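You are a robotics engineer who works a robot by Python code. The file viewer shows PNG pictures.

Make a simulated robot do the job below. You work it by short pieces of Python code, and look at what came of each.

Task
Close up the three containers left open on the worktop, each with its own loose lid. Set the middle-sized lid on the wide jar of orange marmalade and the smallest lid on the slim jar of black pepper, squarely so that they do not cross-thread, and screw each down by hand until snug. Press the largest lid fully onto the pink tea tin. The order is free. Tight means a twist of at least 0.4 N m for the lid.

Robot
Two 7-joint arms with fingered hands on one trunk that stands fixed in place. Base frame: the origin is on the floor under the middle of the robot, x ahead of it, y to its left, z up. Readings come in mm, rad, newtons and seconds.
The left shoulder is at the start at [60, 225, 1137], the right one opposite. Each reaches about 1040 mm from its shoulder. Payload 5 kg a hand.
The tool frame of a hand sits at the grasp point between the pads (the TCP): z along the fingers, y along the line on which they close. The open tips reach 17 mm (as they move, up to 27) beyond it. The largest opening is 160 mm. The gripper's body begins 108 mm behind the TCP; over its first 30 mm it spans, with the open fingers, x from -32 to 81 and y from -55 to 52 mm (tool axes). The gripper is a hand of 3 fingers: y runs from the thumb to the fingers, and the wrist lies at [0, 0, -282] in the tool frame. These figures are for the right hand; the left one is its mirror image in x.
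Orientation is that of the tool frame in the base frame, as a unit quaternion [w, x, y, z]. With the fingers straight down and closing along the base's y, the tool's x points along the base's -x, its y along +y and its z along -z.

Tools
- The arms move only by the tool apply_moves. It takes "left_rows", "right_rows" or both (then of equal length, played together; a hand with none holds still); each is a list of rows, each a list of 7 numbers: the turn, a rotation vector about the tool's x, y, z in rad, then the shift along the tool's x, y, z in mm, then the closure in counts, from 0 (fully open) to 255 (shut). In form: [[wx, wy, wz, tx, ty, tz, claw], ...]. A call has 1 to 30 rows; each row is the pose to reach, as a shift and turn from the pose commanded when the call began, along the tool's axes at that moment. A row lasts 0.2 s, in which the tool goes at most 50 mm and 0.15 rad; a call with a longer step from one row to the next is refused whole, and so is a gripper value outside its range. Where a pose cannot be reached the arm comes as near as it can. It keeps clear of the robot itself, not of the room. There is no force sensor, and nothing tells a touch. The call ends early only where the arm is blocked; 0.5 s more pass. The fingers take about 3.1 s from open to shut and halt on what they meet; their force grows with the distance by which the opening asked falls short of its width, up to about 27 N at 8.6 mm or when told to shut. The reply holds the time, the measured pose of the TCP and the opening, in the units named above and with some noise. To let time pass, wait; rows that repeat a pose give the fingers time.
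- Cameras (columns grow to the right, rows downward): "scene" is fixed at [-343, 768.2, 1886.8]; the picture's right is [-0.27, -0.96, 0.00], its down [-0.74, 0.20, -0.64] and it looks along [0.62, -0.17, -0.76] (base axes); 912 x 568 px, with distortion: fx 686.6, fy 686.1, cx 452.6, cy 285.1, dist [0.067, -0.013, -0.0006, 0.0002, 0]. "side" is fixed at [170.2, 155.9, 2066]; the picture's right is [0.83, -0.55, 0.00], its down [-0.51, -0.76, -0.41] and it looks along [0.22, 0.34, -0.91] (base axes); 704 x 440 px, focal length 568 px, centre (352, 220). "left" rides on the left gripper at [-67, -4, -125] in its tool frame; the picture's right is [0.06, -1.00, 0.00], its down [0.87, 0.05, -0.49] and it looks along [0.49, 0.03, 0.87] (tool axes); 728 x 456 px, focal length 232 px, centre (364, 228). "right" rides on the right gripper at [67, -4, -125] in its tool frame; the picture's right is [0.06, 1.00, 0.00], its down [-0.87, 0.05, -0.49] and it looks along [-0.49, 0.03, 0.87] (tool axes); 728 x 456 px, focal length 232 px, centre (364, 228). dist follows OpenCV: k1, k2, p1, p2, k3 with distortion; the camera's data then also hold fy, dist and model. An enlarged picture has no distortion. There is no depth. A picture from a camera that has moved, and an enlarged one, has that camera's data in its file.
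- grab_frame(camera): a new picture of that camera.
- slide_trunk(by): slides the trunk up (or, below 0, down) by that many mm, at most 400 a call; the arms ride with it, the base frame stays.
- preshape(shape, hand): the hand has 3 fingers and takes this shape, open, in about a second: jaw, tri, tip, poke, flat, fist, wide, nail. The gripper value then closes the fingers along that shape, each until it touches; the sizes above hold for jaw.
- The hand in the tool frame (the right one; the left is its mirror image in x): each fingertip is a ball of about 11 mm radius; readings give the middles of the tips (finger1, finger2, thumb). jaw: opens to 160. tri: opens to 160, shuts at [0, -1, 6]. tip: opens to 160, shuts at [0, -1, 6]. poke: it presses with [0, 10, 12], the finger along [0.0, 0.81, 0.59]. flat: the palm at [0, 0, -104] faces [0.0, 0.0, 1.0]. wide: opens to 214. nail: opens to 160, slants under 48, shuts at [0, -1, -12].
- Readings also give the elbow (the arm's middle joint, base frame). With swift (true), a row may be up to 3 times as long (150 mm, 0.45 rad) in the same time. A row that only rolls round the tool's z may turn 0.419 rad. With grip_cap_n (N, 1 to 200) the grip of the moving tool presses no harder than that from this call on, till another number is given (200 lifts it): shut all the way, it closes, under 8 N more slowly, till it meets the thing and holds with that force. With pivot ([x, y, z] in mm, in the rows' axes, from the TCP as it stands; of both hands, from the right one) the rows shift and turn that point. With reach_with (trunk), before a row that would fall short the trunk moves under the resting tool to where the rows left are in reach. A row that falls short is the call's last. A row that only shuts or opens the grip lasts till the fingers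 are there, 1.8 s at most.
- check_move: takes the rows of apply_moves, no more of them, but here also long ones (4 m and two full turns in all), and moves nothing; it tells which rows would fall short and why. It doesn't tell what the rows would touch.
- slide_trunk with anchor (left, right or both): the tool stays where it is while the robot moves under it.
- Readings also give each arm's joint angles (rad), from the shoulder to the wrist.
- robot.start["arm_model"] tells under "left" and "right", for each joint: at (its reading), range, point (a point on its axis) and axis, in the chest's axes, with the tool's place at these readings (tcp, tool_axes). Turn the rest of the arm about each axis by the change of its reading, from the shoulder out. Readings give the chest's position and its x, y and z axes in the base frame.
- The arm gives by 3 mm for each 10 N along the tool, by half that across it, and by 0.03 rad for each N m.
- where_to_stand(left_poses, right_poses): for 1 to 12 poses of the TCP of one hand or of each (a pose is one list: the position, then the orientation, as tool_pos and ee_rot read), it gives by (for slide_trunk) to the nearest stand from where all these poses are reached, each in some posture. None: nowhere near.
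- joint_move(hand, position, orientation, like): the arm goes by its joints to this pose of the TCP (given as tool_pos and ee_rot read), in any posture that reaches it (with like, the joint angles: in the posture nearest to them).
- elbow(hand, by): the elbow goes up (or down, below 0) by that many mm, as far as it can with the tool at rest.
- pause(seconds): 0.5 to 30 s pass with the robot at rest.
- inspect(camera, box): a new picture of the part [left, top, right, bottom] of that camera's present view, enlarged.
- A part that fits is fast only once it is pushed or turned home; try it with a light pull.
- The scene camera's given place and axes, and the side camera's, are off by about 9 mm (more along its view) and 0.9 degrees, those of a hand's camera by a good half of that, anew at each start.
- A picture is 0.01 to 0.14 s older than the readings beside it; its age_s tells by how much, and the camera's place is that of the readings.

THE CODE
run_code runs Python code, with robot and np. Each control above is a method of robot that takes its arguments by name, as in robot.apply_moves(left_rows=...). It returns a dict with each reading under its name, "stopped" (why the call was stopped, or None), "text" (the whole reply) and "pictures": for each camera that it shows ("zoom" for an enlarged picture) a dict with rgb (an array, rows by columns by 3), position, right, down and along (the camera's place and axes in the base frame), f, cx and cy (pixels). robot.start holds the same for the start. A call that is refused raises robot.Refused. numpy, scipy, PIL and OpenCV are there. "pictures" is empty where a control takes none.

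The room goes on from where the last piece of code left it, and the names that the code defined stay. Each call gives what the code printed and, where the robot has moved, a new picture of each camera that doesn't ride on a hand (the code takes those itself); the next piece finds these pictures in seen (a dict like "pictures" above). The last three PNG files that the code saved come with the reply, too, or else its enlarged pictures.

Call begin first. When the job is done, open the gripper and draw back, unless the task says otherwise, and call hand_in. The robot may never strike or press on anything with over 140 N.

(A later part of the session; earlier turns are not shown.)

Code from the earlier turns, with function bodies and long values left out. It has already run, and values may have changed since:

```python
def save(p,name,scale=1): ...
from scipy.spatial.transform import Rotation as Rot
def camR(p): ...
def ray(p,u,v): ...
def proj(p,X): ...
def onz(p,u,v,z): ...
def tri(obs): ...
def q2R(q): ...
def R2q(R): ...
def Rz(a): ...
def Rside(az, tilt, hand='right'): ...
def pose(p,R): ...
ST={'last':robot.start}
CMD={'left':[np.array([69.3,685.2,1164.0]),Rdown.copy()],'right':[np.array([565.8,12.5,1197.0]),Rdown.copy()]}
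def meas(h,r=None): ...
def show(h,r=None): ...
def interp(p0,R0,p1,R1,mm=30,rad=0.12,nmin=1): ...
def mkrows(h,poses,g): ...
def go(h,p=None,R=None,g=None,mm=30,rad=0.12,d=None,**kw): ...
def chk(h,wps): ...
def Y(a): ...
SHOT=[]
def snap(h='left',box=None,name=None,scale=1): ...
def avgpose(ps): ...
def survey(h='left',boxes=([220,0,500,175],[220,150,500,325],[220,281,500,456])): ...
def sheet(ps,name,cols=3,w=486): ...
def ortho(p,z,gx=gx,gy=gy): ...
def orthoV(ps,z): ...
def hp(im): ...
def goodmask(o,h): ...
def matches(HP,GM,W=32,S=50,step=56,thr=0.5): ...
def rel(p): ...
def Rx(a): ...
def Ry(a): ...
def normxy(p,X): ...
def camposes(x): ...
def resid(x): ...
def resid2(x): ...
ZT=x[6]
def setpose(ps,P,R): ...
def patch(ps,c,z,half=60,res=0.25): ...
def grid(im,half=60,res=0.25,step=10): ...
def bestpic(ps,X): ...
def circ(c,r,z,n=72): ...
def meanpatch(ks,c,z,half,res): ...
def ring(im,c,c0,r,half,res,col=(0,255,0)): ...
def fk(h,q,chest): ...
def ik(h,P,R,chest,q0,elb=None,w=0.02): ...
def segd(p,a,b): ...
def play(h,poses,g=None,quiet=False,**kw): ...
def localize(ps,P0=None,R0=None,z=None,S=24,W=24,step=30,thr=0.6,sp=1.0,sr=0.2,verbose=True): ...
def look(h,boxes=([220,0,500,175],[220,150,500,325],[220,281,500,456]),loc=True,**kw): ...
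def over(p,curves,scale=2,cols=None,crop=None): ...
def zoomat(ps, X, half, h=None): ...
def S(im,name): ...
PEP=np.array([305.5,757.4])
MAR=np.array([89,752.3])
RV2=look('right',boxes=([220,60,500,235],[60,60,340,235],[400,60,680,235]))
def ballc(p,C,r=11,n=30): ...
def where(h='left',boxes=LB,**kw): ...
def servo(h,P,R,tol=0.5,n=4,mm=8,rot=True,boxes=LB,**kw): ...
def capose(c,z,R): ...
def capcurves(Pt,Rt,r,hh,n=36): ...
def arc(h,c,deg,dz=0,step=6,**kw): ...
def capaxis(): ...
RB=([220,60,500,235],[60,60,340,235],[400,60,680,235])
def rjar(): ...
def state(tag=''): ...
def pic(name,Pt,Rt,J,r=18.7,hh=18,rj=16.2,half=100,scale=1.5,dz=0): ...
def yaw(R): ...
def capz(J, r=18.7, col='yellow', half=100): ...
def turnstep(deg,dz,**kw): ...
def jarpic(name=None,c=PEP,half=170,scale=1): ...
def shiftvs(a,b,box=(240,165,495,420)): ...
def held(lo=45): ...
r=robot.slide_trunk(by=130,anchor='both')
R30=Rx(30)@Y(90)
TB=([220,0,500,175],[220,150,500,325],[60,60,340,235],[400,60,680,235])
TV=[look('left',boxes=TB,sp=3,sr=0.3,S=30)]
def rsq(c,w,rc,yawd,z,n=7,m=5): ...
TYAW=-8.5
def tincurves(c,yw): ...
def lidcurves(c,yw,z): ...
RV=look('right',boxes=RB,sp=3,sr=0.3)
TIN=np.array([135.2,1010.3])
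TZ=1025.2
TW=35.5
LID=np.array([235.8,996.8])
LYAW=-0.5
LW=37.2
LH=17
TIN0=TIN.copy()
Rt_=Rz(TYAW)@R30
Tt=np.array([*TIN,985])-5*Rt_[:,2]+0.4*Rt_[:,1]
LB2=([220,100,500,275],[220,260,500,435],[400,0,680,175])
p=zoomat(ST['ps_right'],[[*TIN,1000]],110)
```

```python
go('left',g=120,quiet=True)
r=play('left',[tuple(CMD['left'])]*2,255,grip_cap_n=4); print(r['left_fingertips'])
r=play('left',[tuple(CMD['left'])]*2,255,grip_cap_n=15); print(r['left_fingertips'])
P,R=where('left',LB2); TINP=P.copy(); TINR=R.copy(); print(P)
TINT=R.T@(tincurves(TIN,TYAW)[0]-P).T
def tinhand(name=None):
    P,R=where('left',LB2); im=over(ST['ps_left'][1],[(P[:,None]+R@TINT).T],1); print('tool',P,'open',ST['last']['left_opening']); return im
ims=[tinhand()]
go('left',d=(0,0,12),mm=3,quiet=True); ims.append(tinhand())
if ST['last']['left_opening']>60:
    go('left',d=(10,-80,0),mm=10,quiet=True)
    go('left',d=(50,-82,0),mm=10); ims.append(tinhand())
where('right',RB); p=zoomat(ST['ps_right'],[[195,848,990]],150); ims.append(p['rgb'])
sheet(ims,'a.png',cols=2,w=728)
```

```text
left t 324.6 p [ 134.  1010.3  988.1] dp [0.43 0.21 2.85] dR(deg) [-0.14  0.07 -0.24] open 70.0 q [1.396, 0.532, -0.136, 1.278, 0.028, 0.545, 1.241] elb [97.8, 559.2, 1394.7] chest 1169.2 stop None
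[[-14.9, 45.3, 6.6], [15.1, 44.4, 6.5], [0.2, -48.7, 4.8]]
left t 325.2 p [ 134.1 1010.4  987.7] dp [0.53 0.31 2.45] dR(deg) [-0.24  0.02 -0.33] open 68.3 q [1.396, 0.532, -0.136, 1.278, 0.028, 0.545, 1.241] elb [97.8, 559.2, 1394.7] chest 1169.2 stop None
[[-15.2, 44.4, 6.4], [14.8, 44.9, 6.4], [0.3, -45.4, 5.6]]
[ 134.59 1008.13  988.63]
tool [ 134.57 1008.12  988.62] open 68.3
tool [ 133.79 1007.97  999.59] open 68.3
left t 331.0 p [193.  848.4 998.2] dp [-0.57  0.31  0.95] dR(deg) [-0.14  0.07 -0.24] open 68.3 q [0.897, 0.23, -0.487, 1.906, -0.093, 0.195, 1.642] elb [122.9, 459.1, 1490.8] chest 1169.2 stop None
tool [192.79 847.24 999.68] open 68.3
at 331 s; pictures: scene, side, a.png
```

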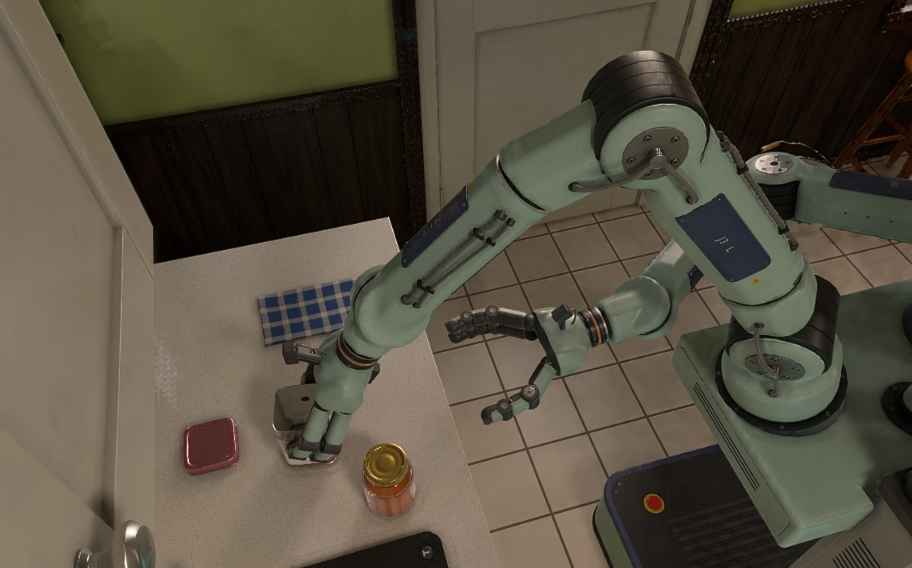

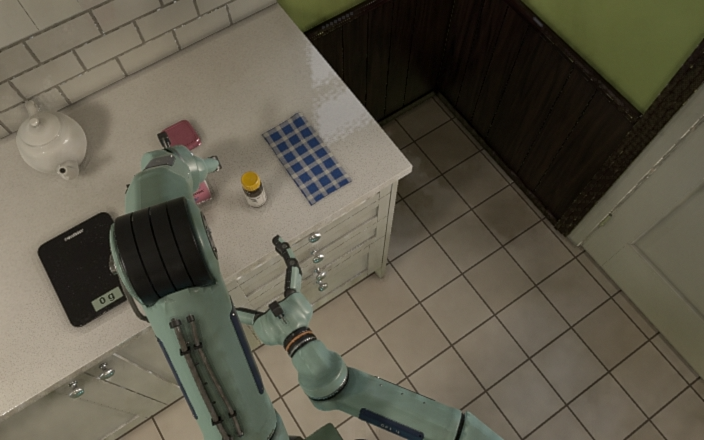

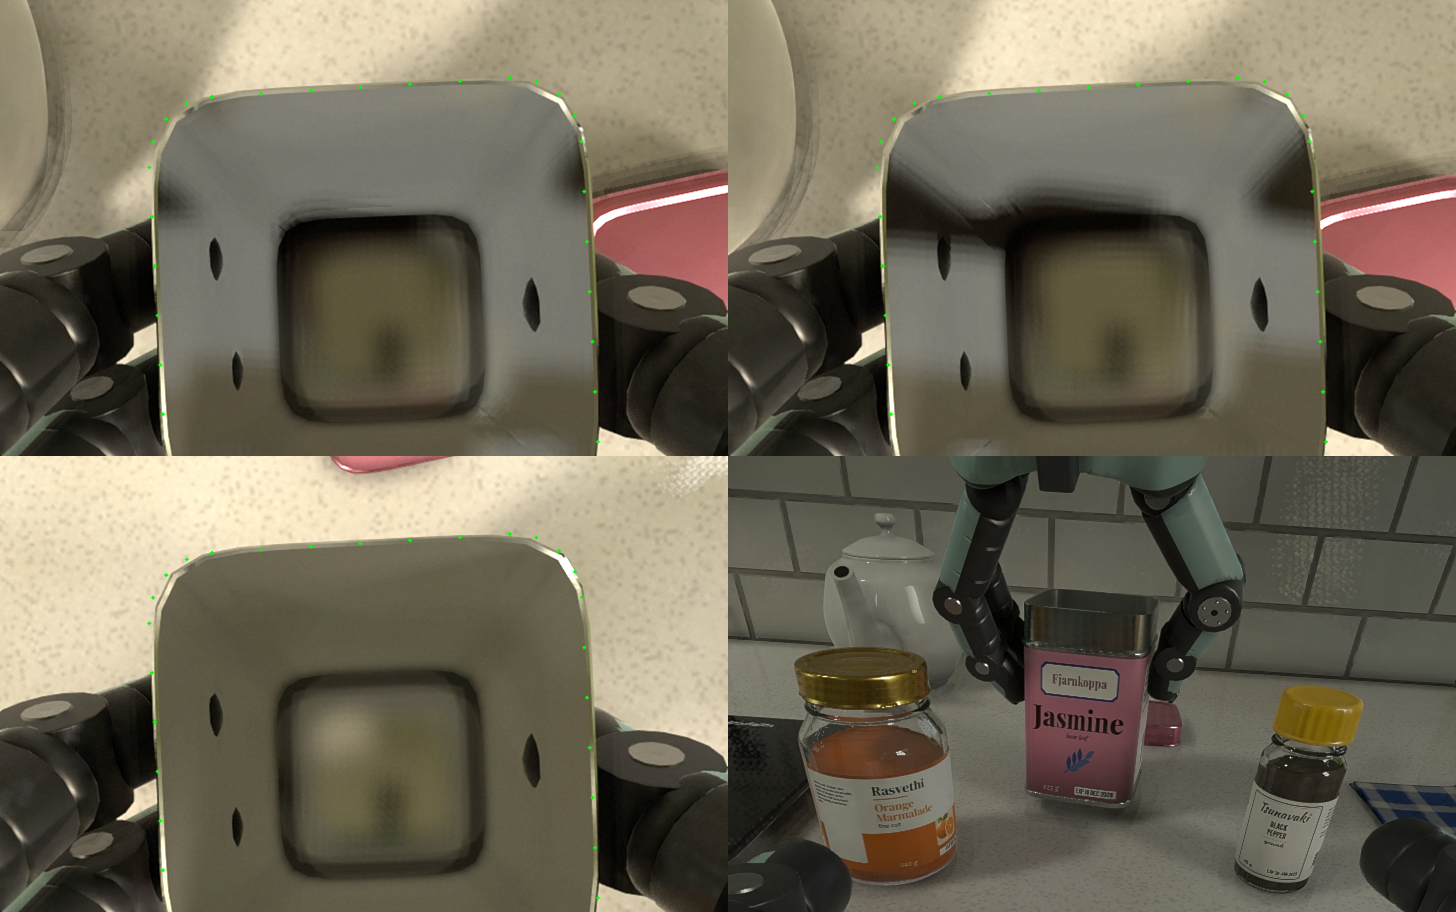

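```python
go('left',d=(0,-9,-7),mm=4,quiet=True); P,R=where('left',LB2)
go('left',d=(0,0,TINP[2]-0.8-P[2]),mm=1.5,quiet=True); P,R=where('left',LB2); print(P)
TIN=TIN0+(P-TINP)[:2]; print(TIN)
play('left',[tuple(CMD['left'])]*2,255,grip_cap_n=4,quiet=True)
go('left',g=100,quiet=True)
go('left',d=(0,0,85),mm=12,quiet=True)
R9=Rz(LYAW)@Rx(9.5)@Y(90)
Tl=np.array([*LID,0])+[0,-7,0]+0.4*R9[:,1]; Tl[2]=934
chk('left',[((230,900,1065),R9),((236,975,1020),R9),(Tl+[0,0,30],R9),(Tl,R9)])
go('left',(232,900,1068),R9,mm=15,rad=0.1)
go('left',(236,975,1030),R9,mm=15,quiet=True)
go('left',Tl+[0,0,30],R9,mm=12)
Pt,Rt=servo('left',Tl+[0,0,8],R9,tol=1.2,n=2); show('left')
S(over(ST['ps_left'][1],lidcurves(LID,LYAW,ZT),1.5),'a.png')
```

```text
[193.42 839.46 988.74]
[194.03 841.63]
every row is in reach
left fingertips at the last pose, as now bent (base frame): [[176.0, 1007.0, 932.0], [176.0, 977.0, 927.0], [296.0, 991.0, 930.0]]
left t 338.9 p [ 232.4  899.9 1068.8] dp [ 0.4 -0.1  0.8] dR(deg) [-0.01 -0.05  0.09] open 95.5 q [0.934, 0.466, -0.534, 1.159, -0.199, 1.253, 1.389] elb [168.2, 511.9, 1429.1] chest 1167.8 stop None
left t 342.5 p [235.6 991.  966.2] dp [0.2 1.2 2.2] dR(deg) [-0.01 -0.05  0.09] open 95.5 q [1.166, 0.876, -0.48, 0.599, -0.112, 1.428, 1.302] elb [174.9, 596.8, 1279.3] chest 1168.0 stop None
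  servo err [  0.15   1.79 -25.33] [ 0.01  0.08 -0.11]
  servo err [0.89 1.01 0.28] [ 0.01  0.08 -0.11]
left t 343.7 p [235.4 991.6 939.7] dp [-0.15  0.01  1.03] dR(deg) [-0.01 -0.05  0.09] open 95.5 q [1.169, 0.901, -0.473, 0.62, -0.089, 1.37, 1.319] elb [173.4, 595.5, 1266.0] chest 1168.0 stop None
at 344 s; pictures: scene, side, a.png
```

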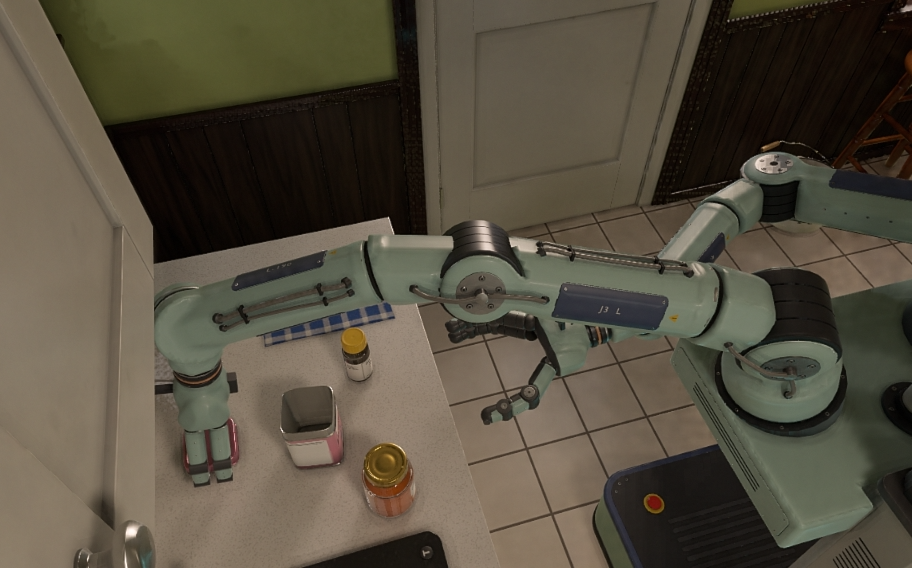

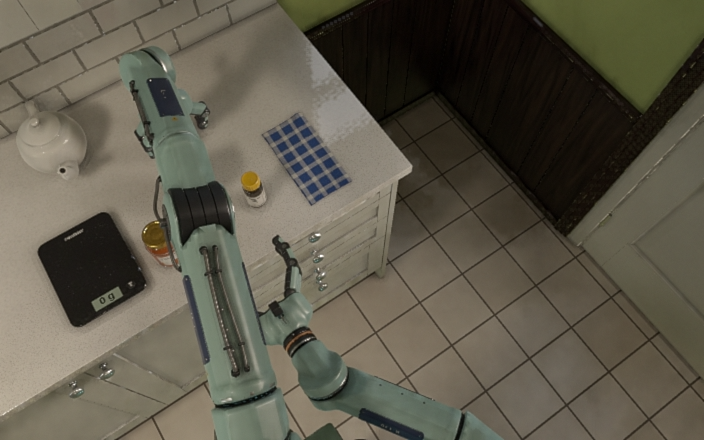

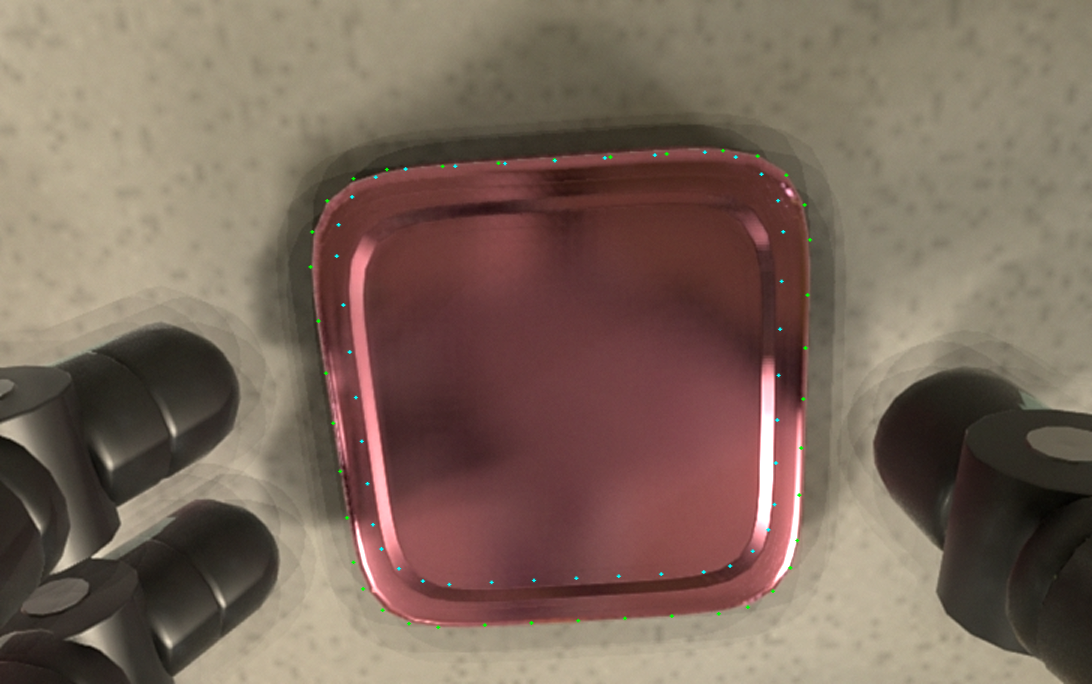

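```python
Tl[2]=933.8
go('left',g=118,quiet=True)
Pt,Rt=servo('left',Tl,R9,tol=0.8,n=2,mm=2.5,rot=False)
r=play('left',[tuple(CMD['left'])]*2,255,grip_cap_n=4); print(r['left_fingertips'])
P0,R0=where(); print(P0)
go('left',d=(0,0,1.5),quiet=True)
go('left',d=(13,-32,0),mm=6); 
if ST['last']['left_opening']>60: go('left',d=(13,-32,0),mm=6)
go('left',d=(0,0,-1.2),quiet=True)
P1,R1=where(); LID=LID+(P1-P0)[:2]; print(P1,LID)
go('left',g=105,quiet=True)
go('left',d=(0,0,30),mm=10,quiet=True)
Rv=Y(90+LYAW)
go('left',[*LID,965],Rv,mm=10,rad=0.05)
Pt,Rt=where()
p=zoomat(ST['ps_left'],[[*LID,930]],110); S(over(p,lidcurves(LID,LYAW,ZT),2),'a.png')
```

```text
servo err [ 0.54  0.97 -7.98] [-0.03  0.09 -0.09]
  servo err [ 0.79 -0.55 -0.78] [-0.02  0.08 -0.1 ]
left t 346.7 p [235.8 992.7 932.5] dp [-0.29  0.14  1.81] dR(deg) [-0.01 -0.05  0.09] open 77.5 q [1.175, 0.915, -0.471, 0.609, -0.084, 1.365, 1.321] elb [176.5, 597.7, 1261.9] chest 1168.0 stop None
[[-15.5, 50.1, 8.0], [14.7, 50.4, 6.4], [0.1, -50.7, 4.6]]
[235.01 990.22 934.72]
left t 348.9 p [247.5 960.1 933.3] dp [-1.59 -0.46  1.11] dR(deg) [0.07 0.03 0.1 ] open 77.2 q [1.08, 0.792, -0.48, 0.888, -0.059, 1.185, 1.384] elb [191.1, 578.3, 1313.5] chest 1167.9 stop None
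left t 350.5 p [260.2 929.3 934.7] dp [-1.89  0.74  2.51] dR(deg) [0.07 0.03 0.1 ] open 77.2 q [0.998, 0.71, -0.496, 1.077, -0.049, 1.066, 1.443] elb [200.6, 559.6, 1343.1] chest 1167.9 stop None
[260.92 926.18 935.32] [261.71 932.76]
left t 354.5 p [259.5 933.  968.1] dp [-2.21  0.24  3.1 ] dR(deg) [0.   0.16 0.18] open 93.9 q [1.107, 0.848, -0.494, 0.651, -0.176, 1.613, 1.257] elb [187.1, 587.8, 1292.0] chest 1168.0 stop None
at 354 s; pictures: scene, side, a.png
```

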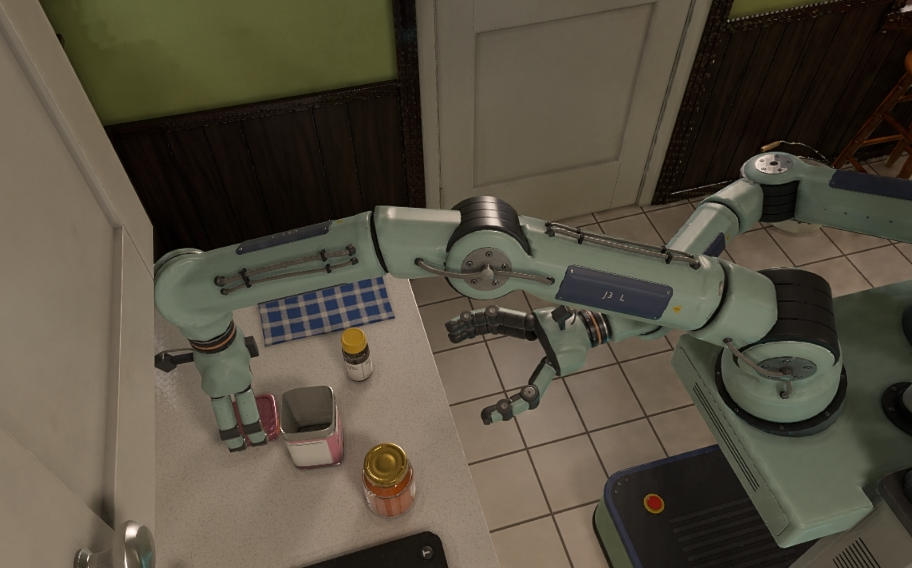

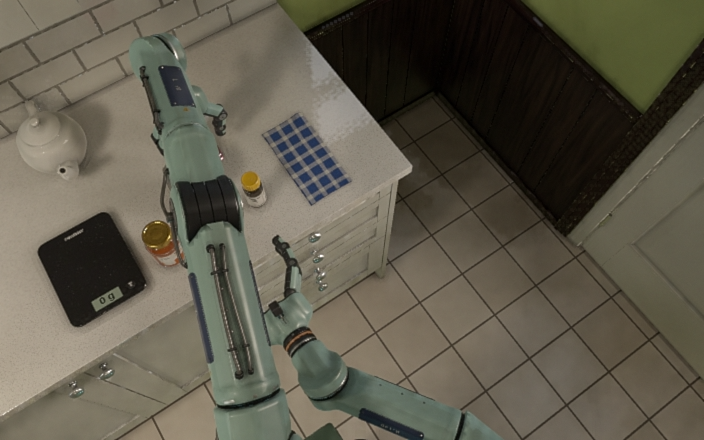

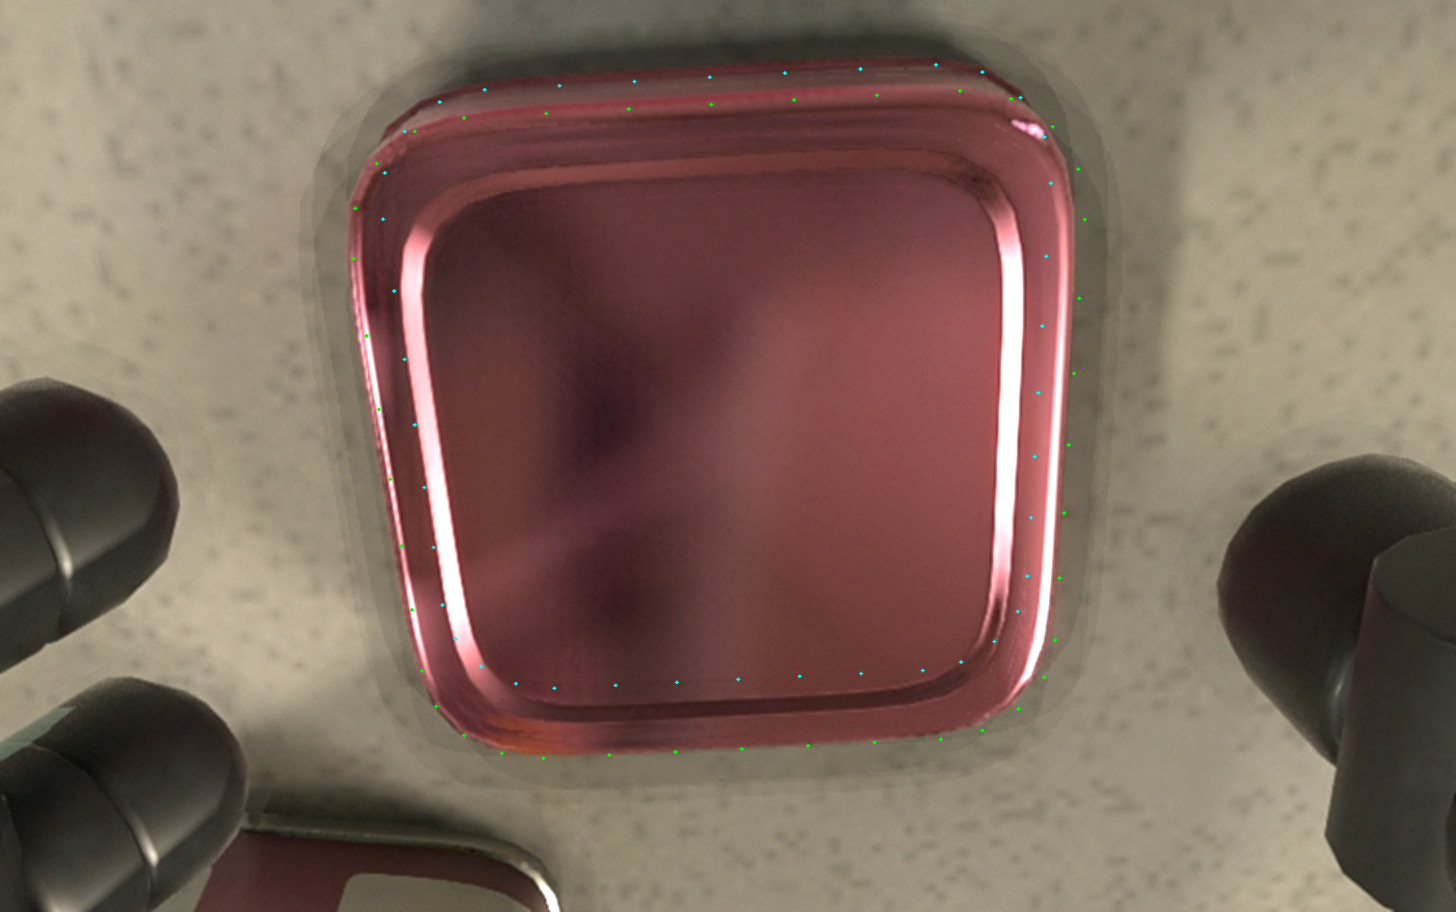

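```python
LID=LID+[-0.6,0.4]
go('left',(262,925,1000),mm=12,quiet=True); go('left',(255,895,1058),mm=12,quiet=True)
go('left',(200,800,1075),Y(90+TYAW),mm=15)
Pt,Rt=where(boxes=([220,100,500,275],[220,0,500,175],[60,0,340,175],[400,0,680,175])); TVa=ST['ps_left']
p=zoomat(TVa,[[*TIN,TZ]],130); PA=p
S(grid(patch([p],TIN,TZ,50,1/10),50,1/10),'a.png')
RV=look('right',boxes=RB,sp=3,sr=0.3)
p=zoomat(RV,[[*TIN,975]],90); S(over(p,tincurves(TIN,TYAW),2),'b.png')
```

```text
left t 359.1 p [ 199.8  802.3 1077.7] dp [-0.2  2.3  2.7] dR(deg) [ 0.22 -0.26  0.15] open 93.9 q [0.902, 0.281, -0.504, 1.429, -0.293, 1.316, 1.241] elb [134.9, 471.4, 1481.8] chest 1168.3 stop None
localize n 159 corr [ 1.33  1.3  -0.95  0.14 -0.04  0.19] medres 0.02
at 359 s; pictures: scene, side, a.png, b.png
```

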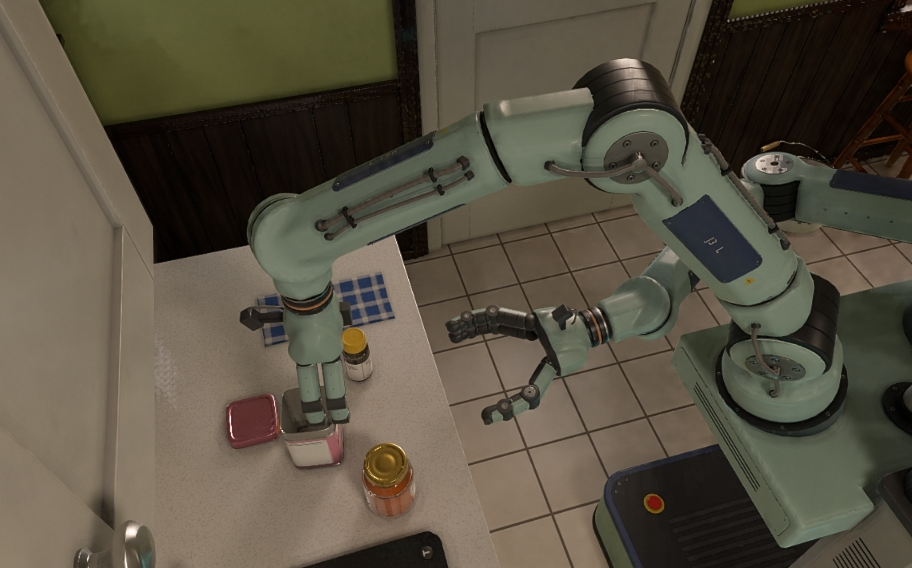

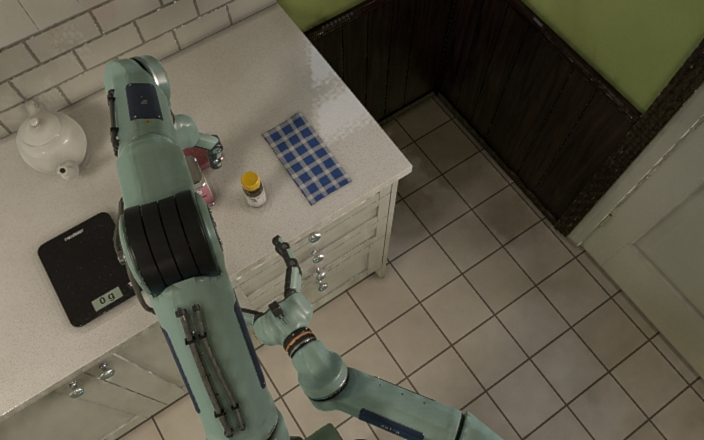

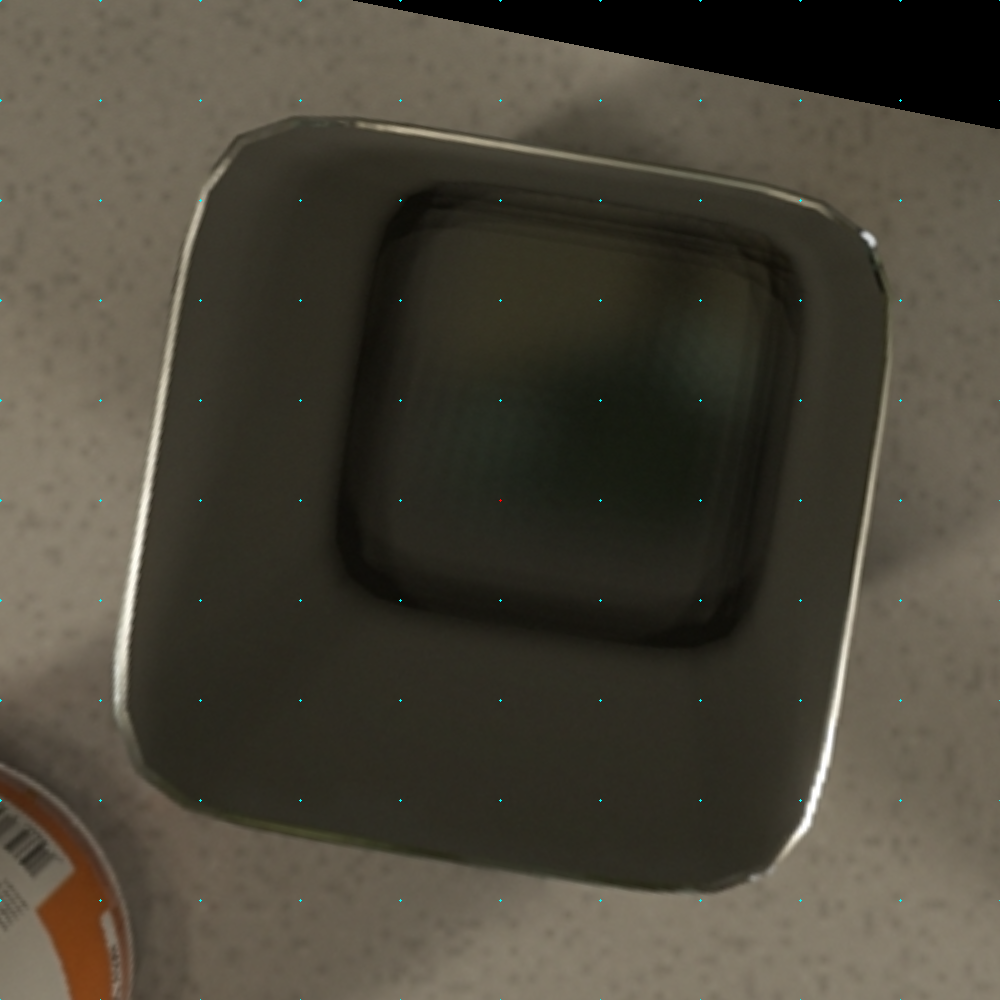

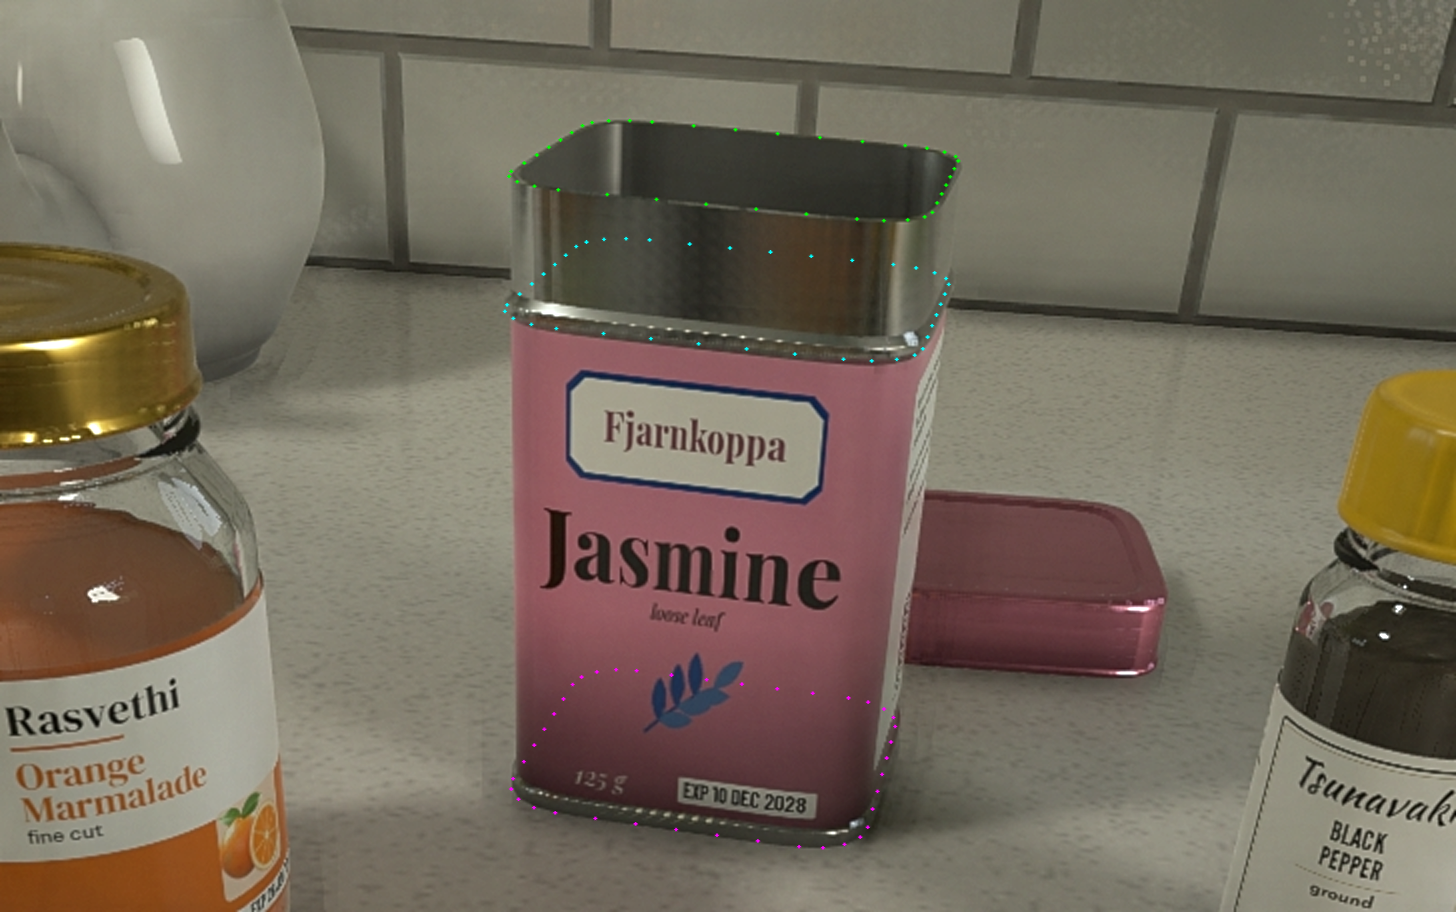

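```python
TIN=TIN+[0.8,-0.4];TYAW=-8.55
go('left',(255,880,1060),Rv,mm=15,quiet=True); go('left',(261,925,1005),mm=12,quiet=True); go('left',(262,933,960),mm=12,quiet=True)
Tl=np.array([*LID,931.5])+0.4*Rv[:,1]
servo('left',Tl+[0,0,5],Rv,tol=1.0,n=2)
go('left',g=115,quiet=True)
Pt,Rt=servo('left',Tl,Rv,tol=0.7,n=3,mm=2,rot=False)
r=play('left',[tuple(CMD['left'])]*2,255,grip_cap_n=5); print(r['left_fingertips'])
r=play('left',[tuple(CMD['left'])]*2,255,grip_cap_n=12); print(r['left_fingertips'])
P0,R0=where(); print(P0,np.degrees(Rot.from_matrix(R0@Rv.T).as_rotvec()))
p=zoomat(ST['ps_left'],[[*LID,930]],130); G1=p
S(grid(patch([p],LID,ZT+LH,50,1/10),50,1/10),'a.png')
go('left',d=(0,0,6),mm=2); r=robot.pause(seconds=2); ST['last']=r
go('left',d=(0,-2,2),mm=2)
p=snap('left',G1['box']); sheet([G1,p],'b.png',cols=2,w=728)
```

```text
servo err [ -0.91   1.99 -27.89] [ 0.16 -0.07 -0.05]
  servo err [0.89 0.76 1.07] [ 0.19 -0.08 -0.04]
  servo err [ 0.64 -1.2  -0.27] [ 0.11 -0.09 -0.02]
  servo err [ 0.66 -0.81 -5.04] [ 0.16 -0.09 -0.04]
  servo err [-0.21  0.37 -0.97] [ 0.2  -0.11 -0.05]
  servo err [-0.45 -0.12  0.07] [ 0.15 -0.12 -0.05]
left t 369.4 p [262.9 935.6 928.9] dp [0.47 0.29 1.73] dR(deg) [-0.08  0.08 -0.07] open 77.4 q [1.126, 0.902, -0.464, 0.644, -0.159, 1.552, 1.286] elb [190.1, 592.6, 1270.1] chest 1168.2 stop None
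[[-15.2, 49.3, 5.6], [15.4, 49.3, 5.7], [0.5, -50.8, 5.3]]
left t 370.0 p [262.9 935.6 928.9] dp [0.47 0.29 1.73] dR(deg) [-0.08  0.08 -0.07] open 76.1 q [1.126, 0.902, -0.464, 0.644, -0.159, 1.552, 1.286] elb [190.1, 592.6, 1270.1] chest 1168.2 stop None
[[-15.2, 49.3, 5.6], [15.3, 47.8, 5.4], [0.5, -50.8, 5.3]]
[261.25 933.3  931.15] [-0.16  0.11  0.04]
left t 371.1 p [262.9 936.6 934.7] dp [0.47 1.29 1.53] dR(deg) [ 0.    0.16 -0.07] open 76.1 q [1.126, 0.899, -0.466, 0.635, -0.164, 1.566, 1.281] elb [187.3, 590.7, 1271.3] chest 1168.2 stop None
left t 373.7 p [263.  933.5 936.2] dp [0.57 0.19 1.03] dR(deg) [-0.08  0.08  0.01] open 76.1 q [1.121, 0.887, -0.466, 0.66, -0.162, 1.553, 1.283] elb [188.1, 590.2, 1277.7] chest 1168.2 stop None
at 374 s; pictures: scene, side, a.png, b.png
```

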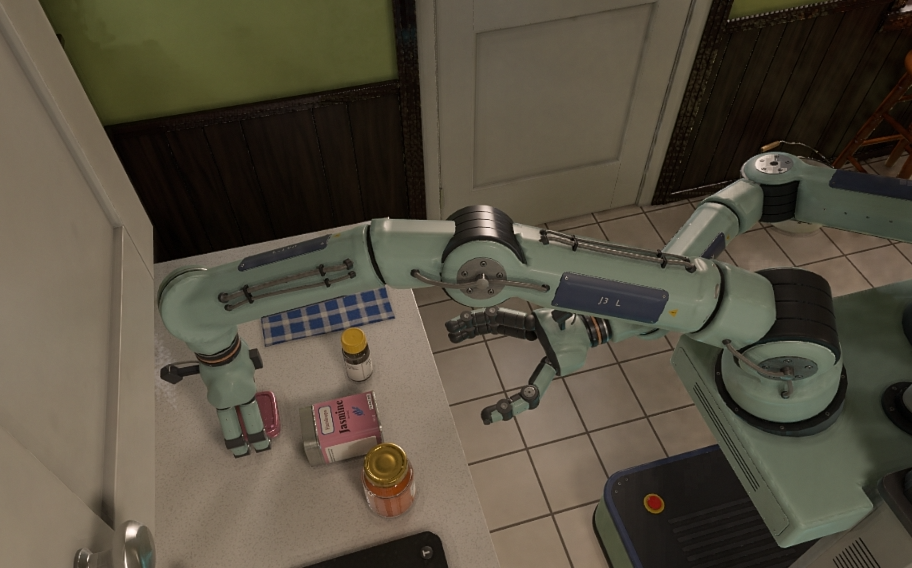

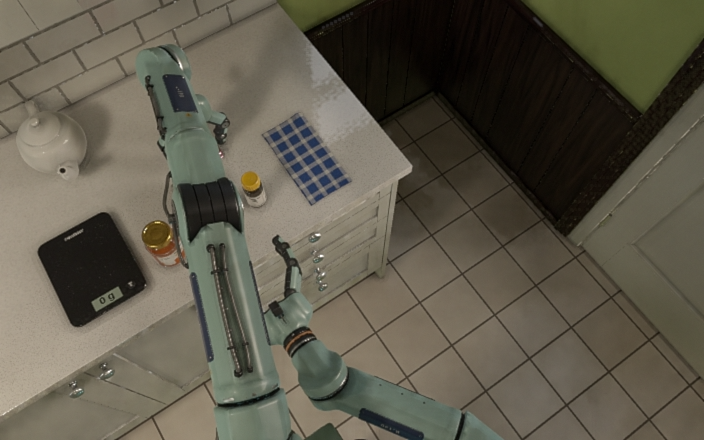

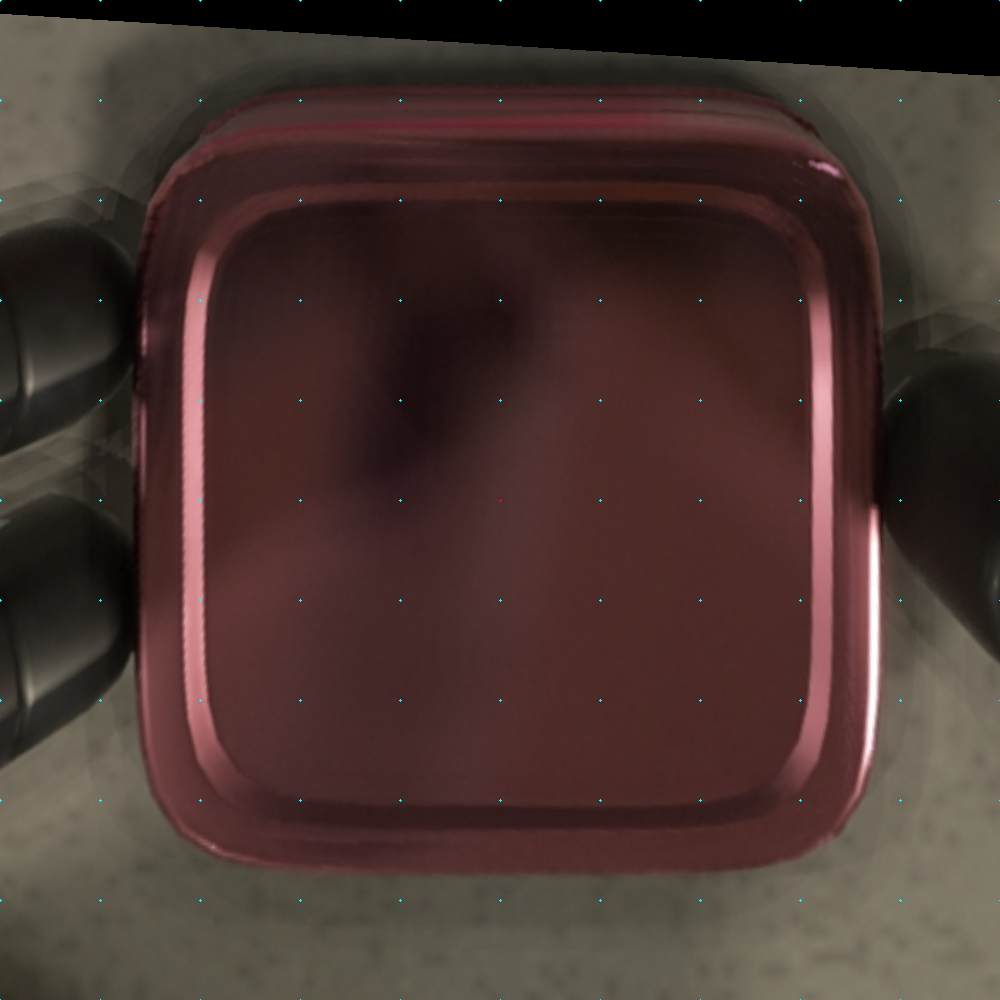

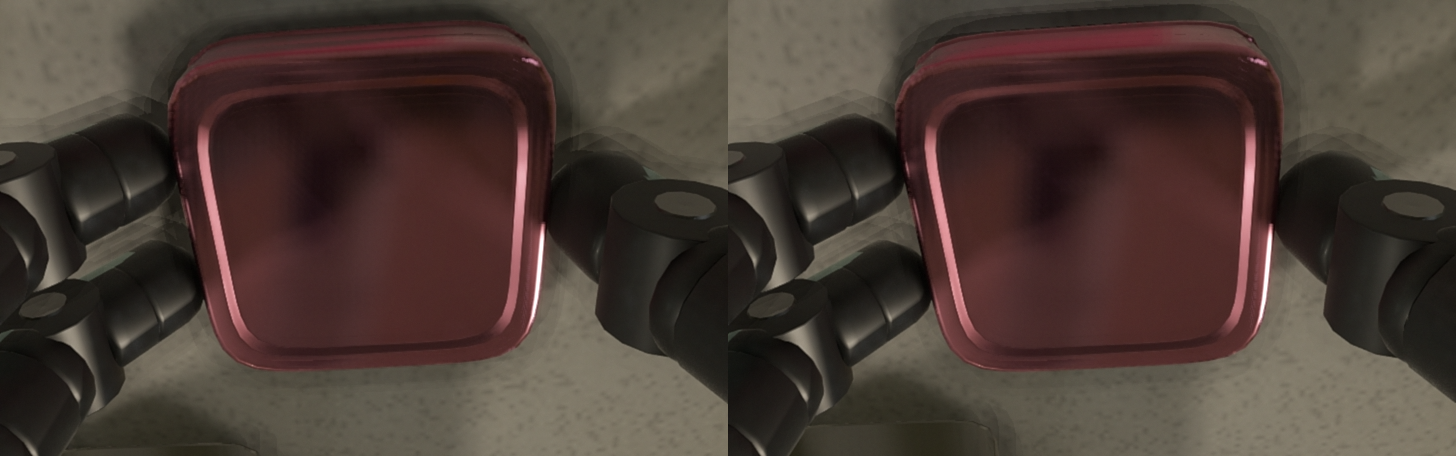

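```python
# lid in the tool frame, from the rectified picture
LID=LID+[0.8,-0.4]; LYAW=0.0
go('left',d=(0,2,-5),mm=2,quiet=True); Pt,Rt=where()
go('left',d=(0,0,P0[2]+0.2-Pt[2]),mm=1.5,quiet=True); Pt,Rt=where(); LID=LID+(Pt-P0)[:2]; print(Pt,LID)
play('left',[tuple(CMD['left'])]*2,255,grip_cap_n=4,quiet=True)
go('left',g=100,quiet=True)
chk('left',[((262,933,1000),Rv),((262,925,1045),Rv)])
go('left',(262,933,1000),mm=12,quiet=True); go('left',(262,922,1050),mm=12,quiet=True)
go('left',(215,830,1070),mm=15)
i0=PA['id']; full=[s for s in SHOT[i0:] if s['cam']=='left' and s['box'] is None]
sheet(full[:2],'c.png',cols=2,w=728); print([s['cmd'][0] for s in full[:2]])
Pt,Rt=where(boxes=([220,100,500,275],[220,0,500,175],[60,0,340,175],[400,0,680,175])); TVa=ST['ps_left']
save(TVa[0],'a.png',1.5)
RV=look('right',boxes=RB,sp=3,sr=0.3); save(RV[0],'b.png',1.5)
```

```text
[260.29 933.02 931.7 ] [260.95 932.48]
every row is in reach
left fingertips at the last pose, as now bent (base frame): [[203.0, 941.0, 1040.0], [204.0, 911.0, 1040.0], [323.0, 925.0, 1041.0]]
left t 382.9 p [ 215.4  832.5 1071.8] dp [0.4 2.5 1.8] dR(deg) [ 0.    0.16 -0.07] open 95.8 q [0.899, 0.389, -0.559, 1.278, -0.25, 1.403, 1.314] elb [160.8, 493.9, 1453.2] chest 1168.2 stop None
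[array([262., 933., 960.]), array([261.09, 934.99, 932.11])]
localize n 120 corr [ 1.29  1.08  0.44 -0.   -0.02  0.3 ] medres 0.02
at 383 s; pictures: scene, side, c.png, a.png, b.png
```

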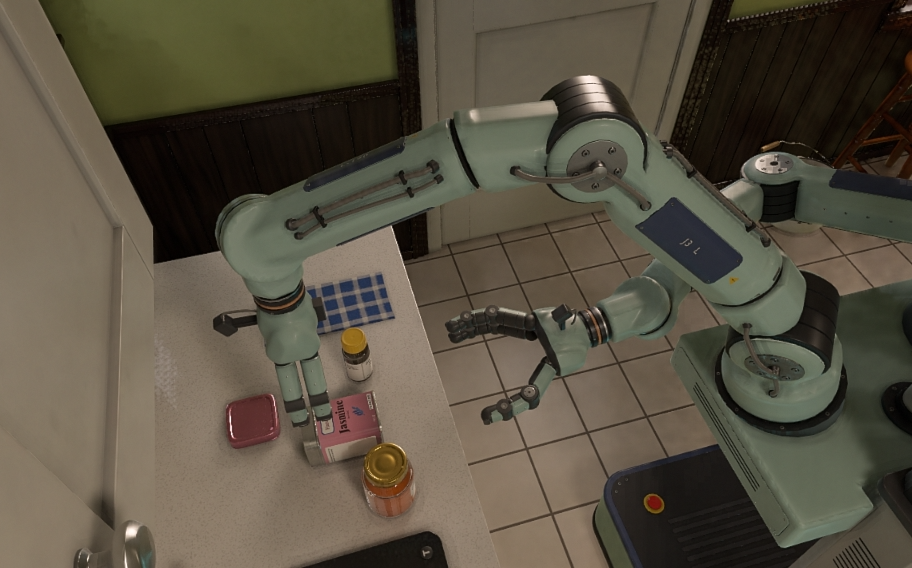

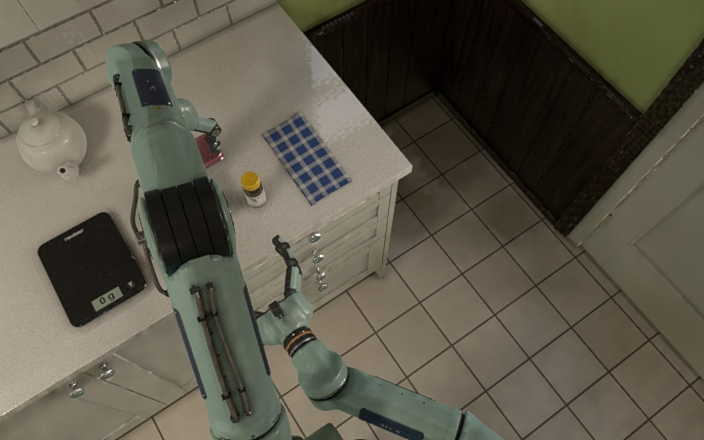

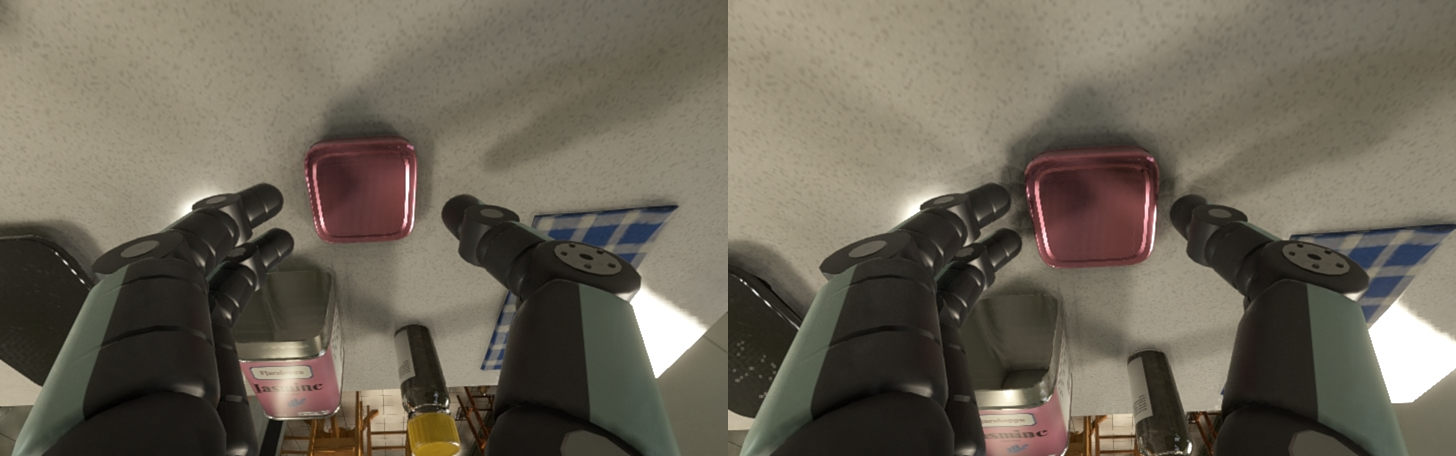

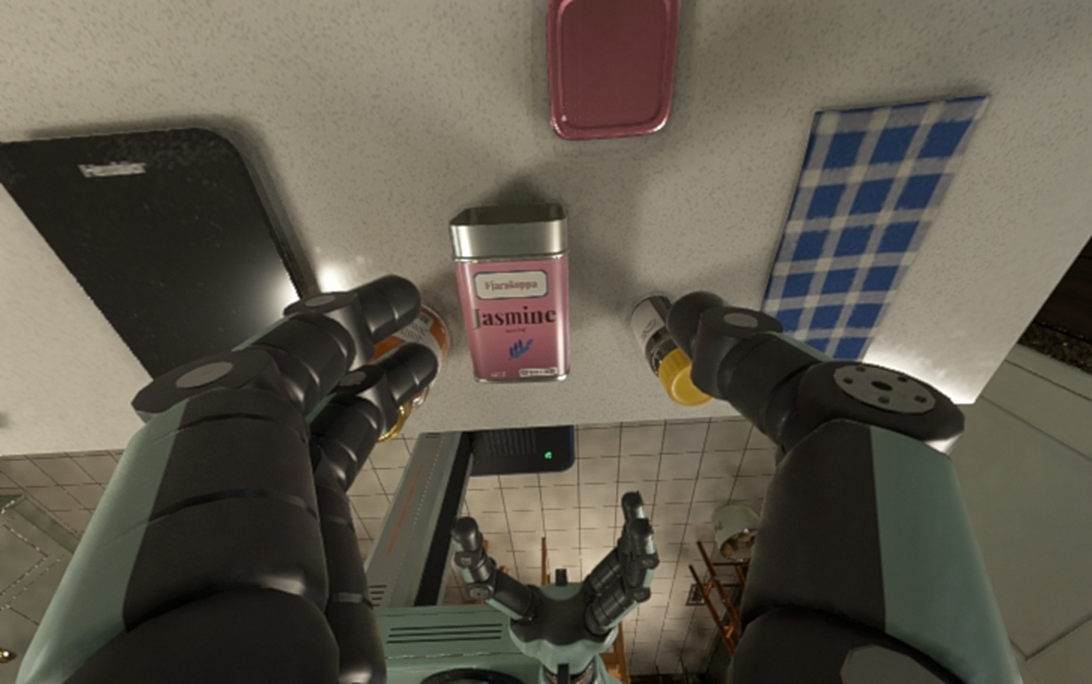

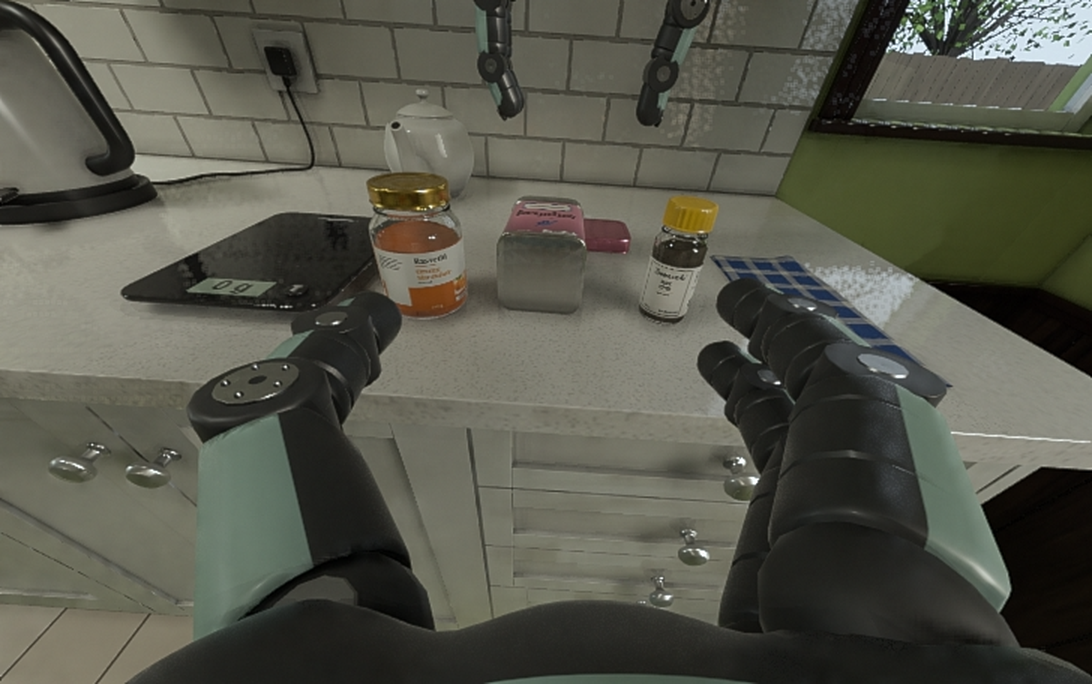

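```python
p=zoomat(TVa,[[193,812,970]],120)
S(grid(patch([p],(193,812),ZT+72.5,80,1/6),80,1/6),'a.png')
p=zoomat(RV,[[193,790,960]],130); S(over(p,[circ(MAR,29.2,1018.4,48),circ(PEP,18.7,1016,36)],1.6),'b.png')
```

```text
at 383 s; pictures: a.png, b.png
```

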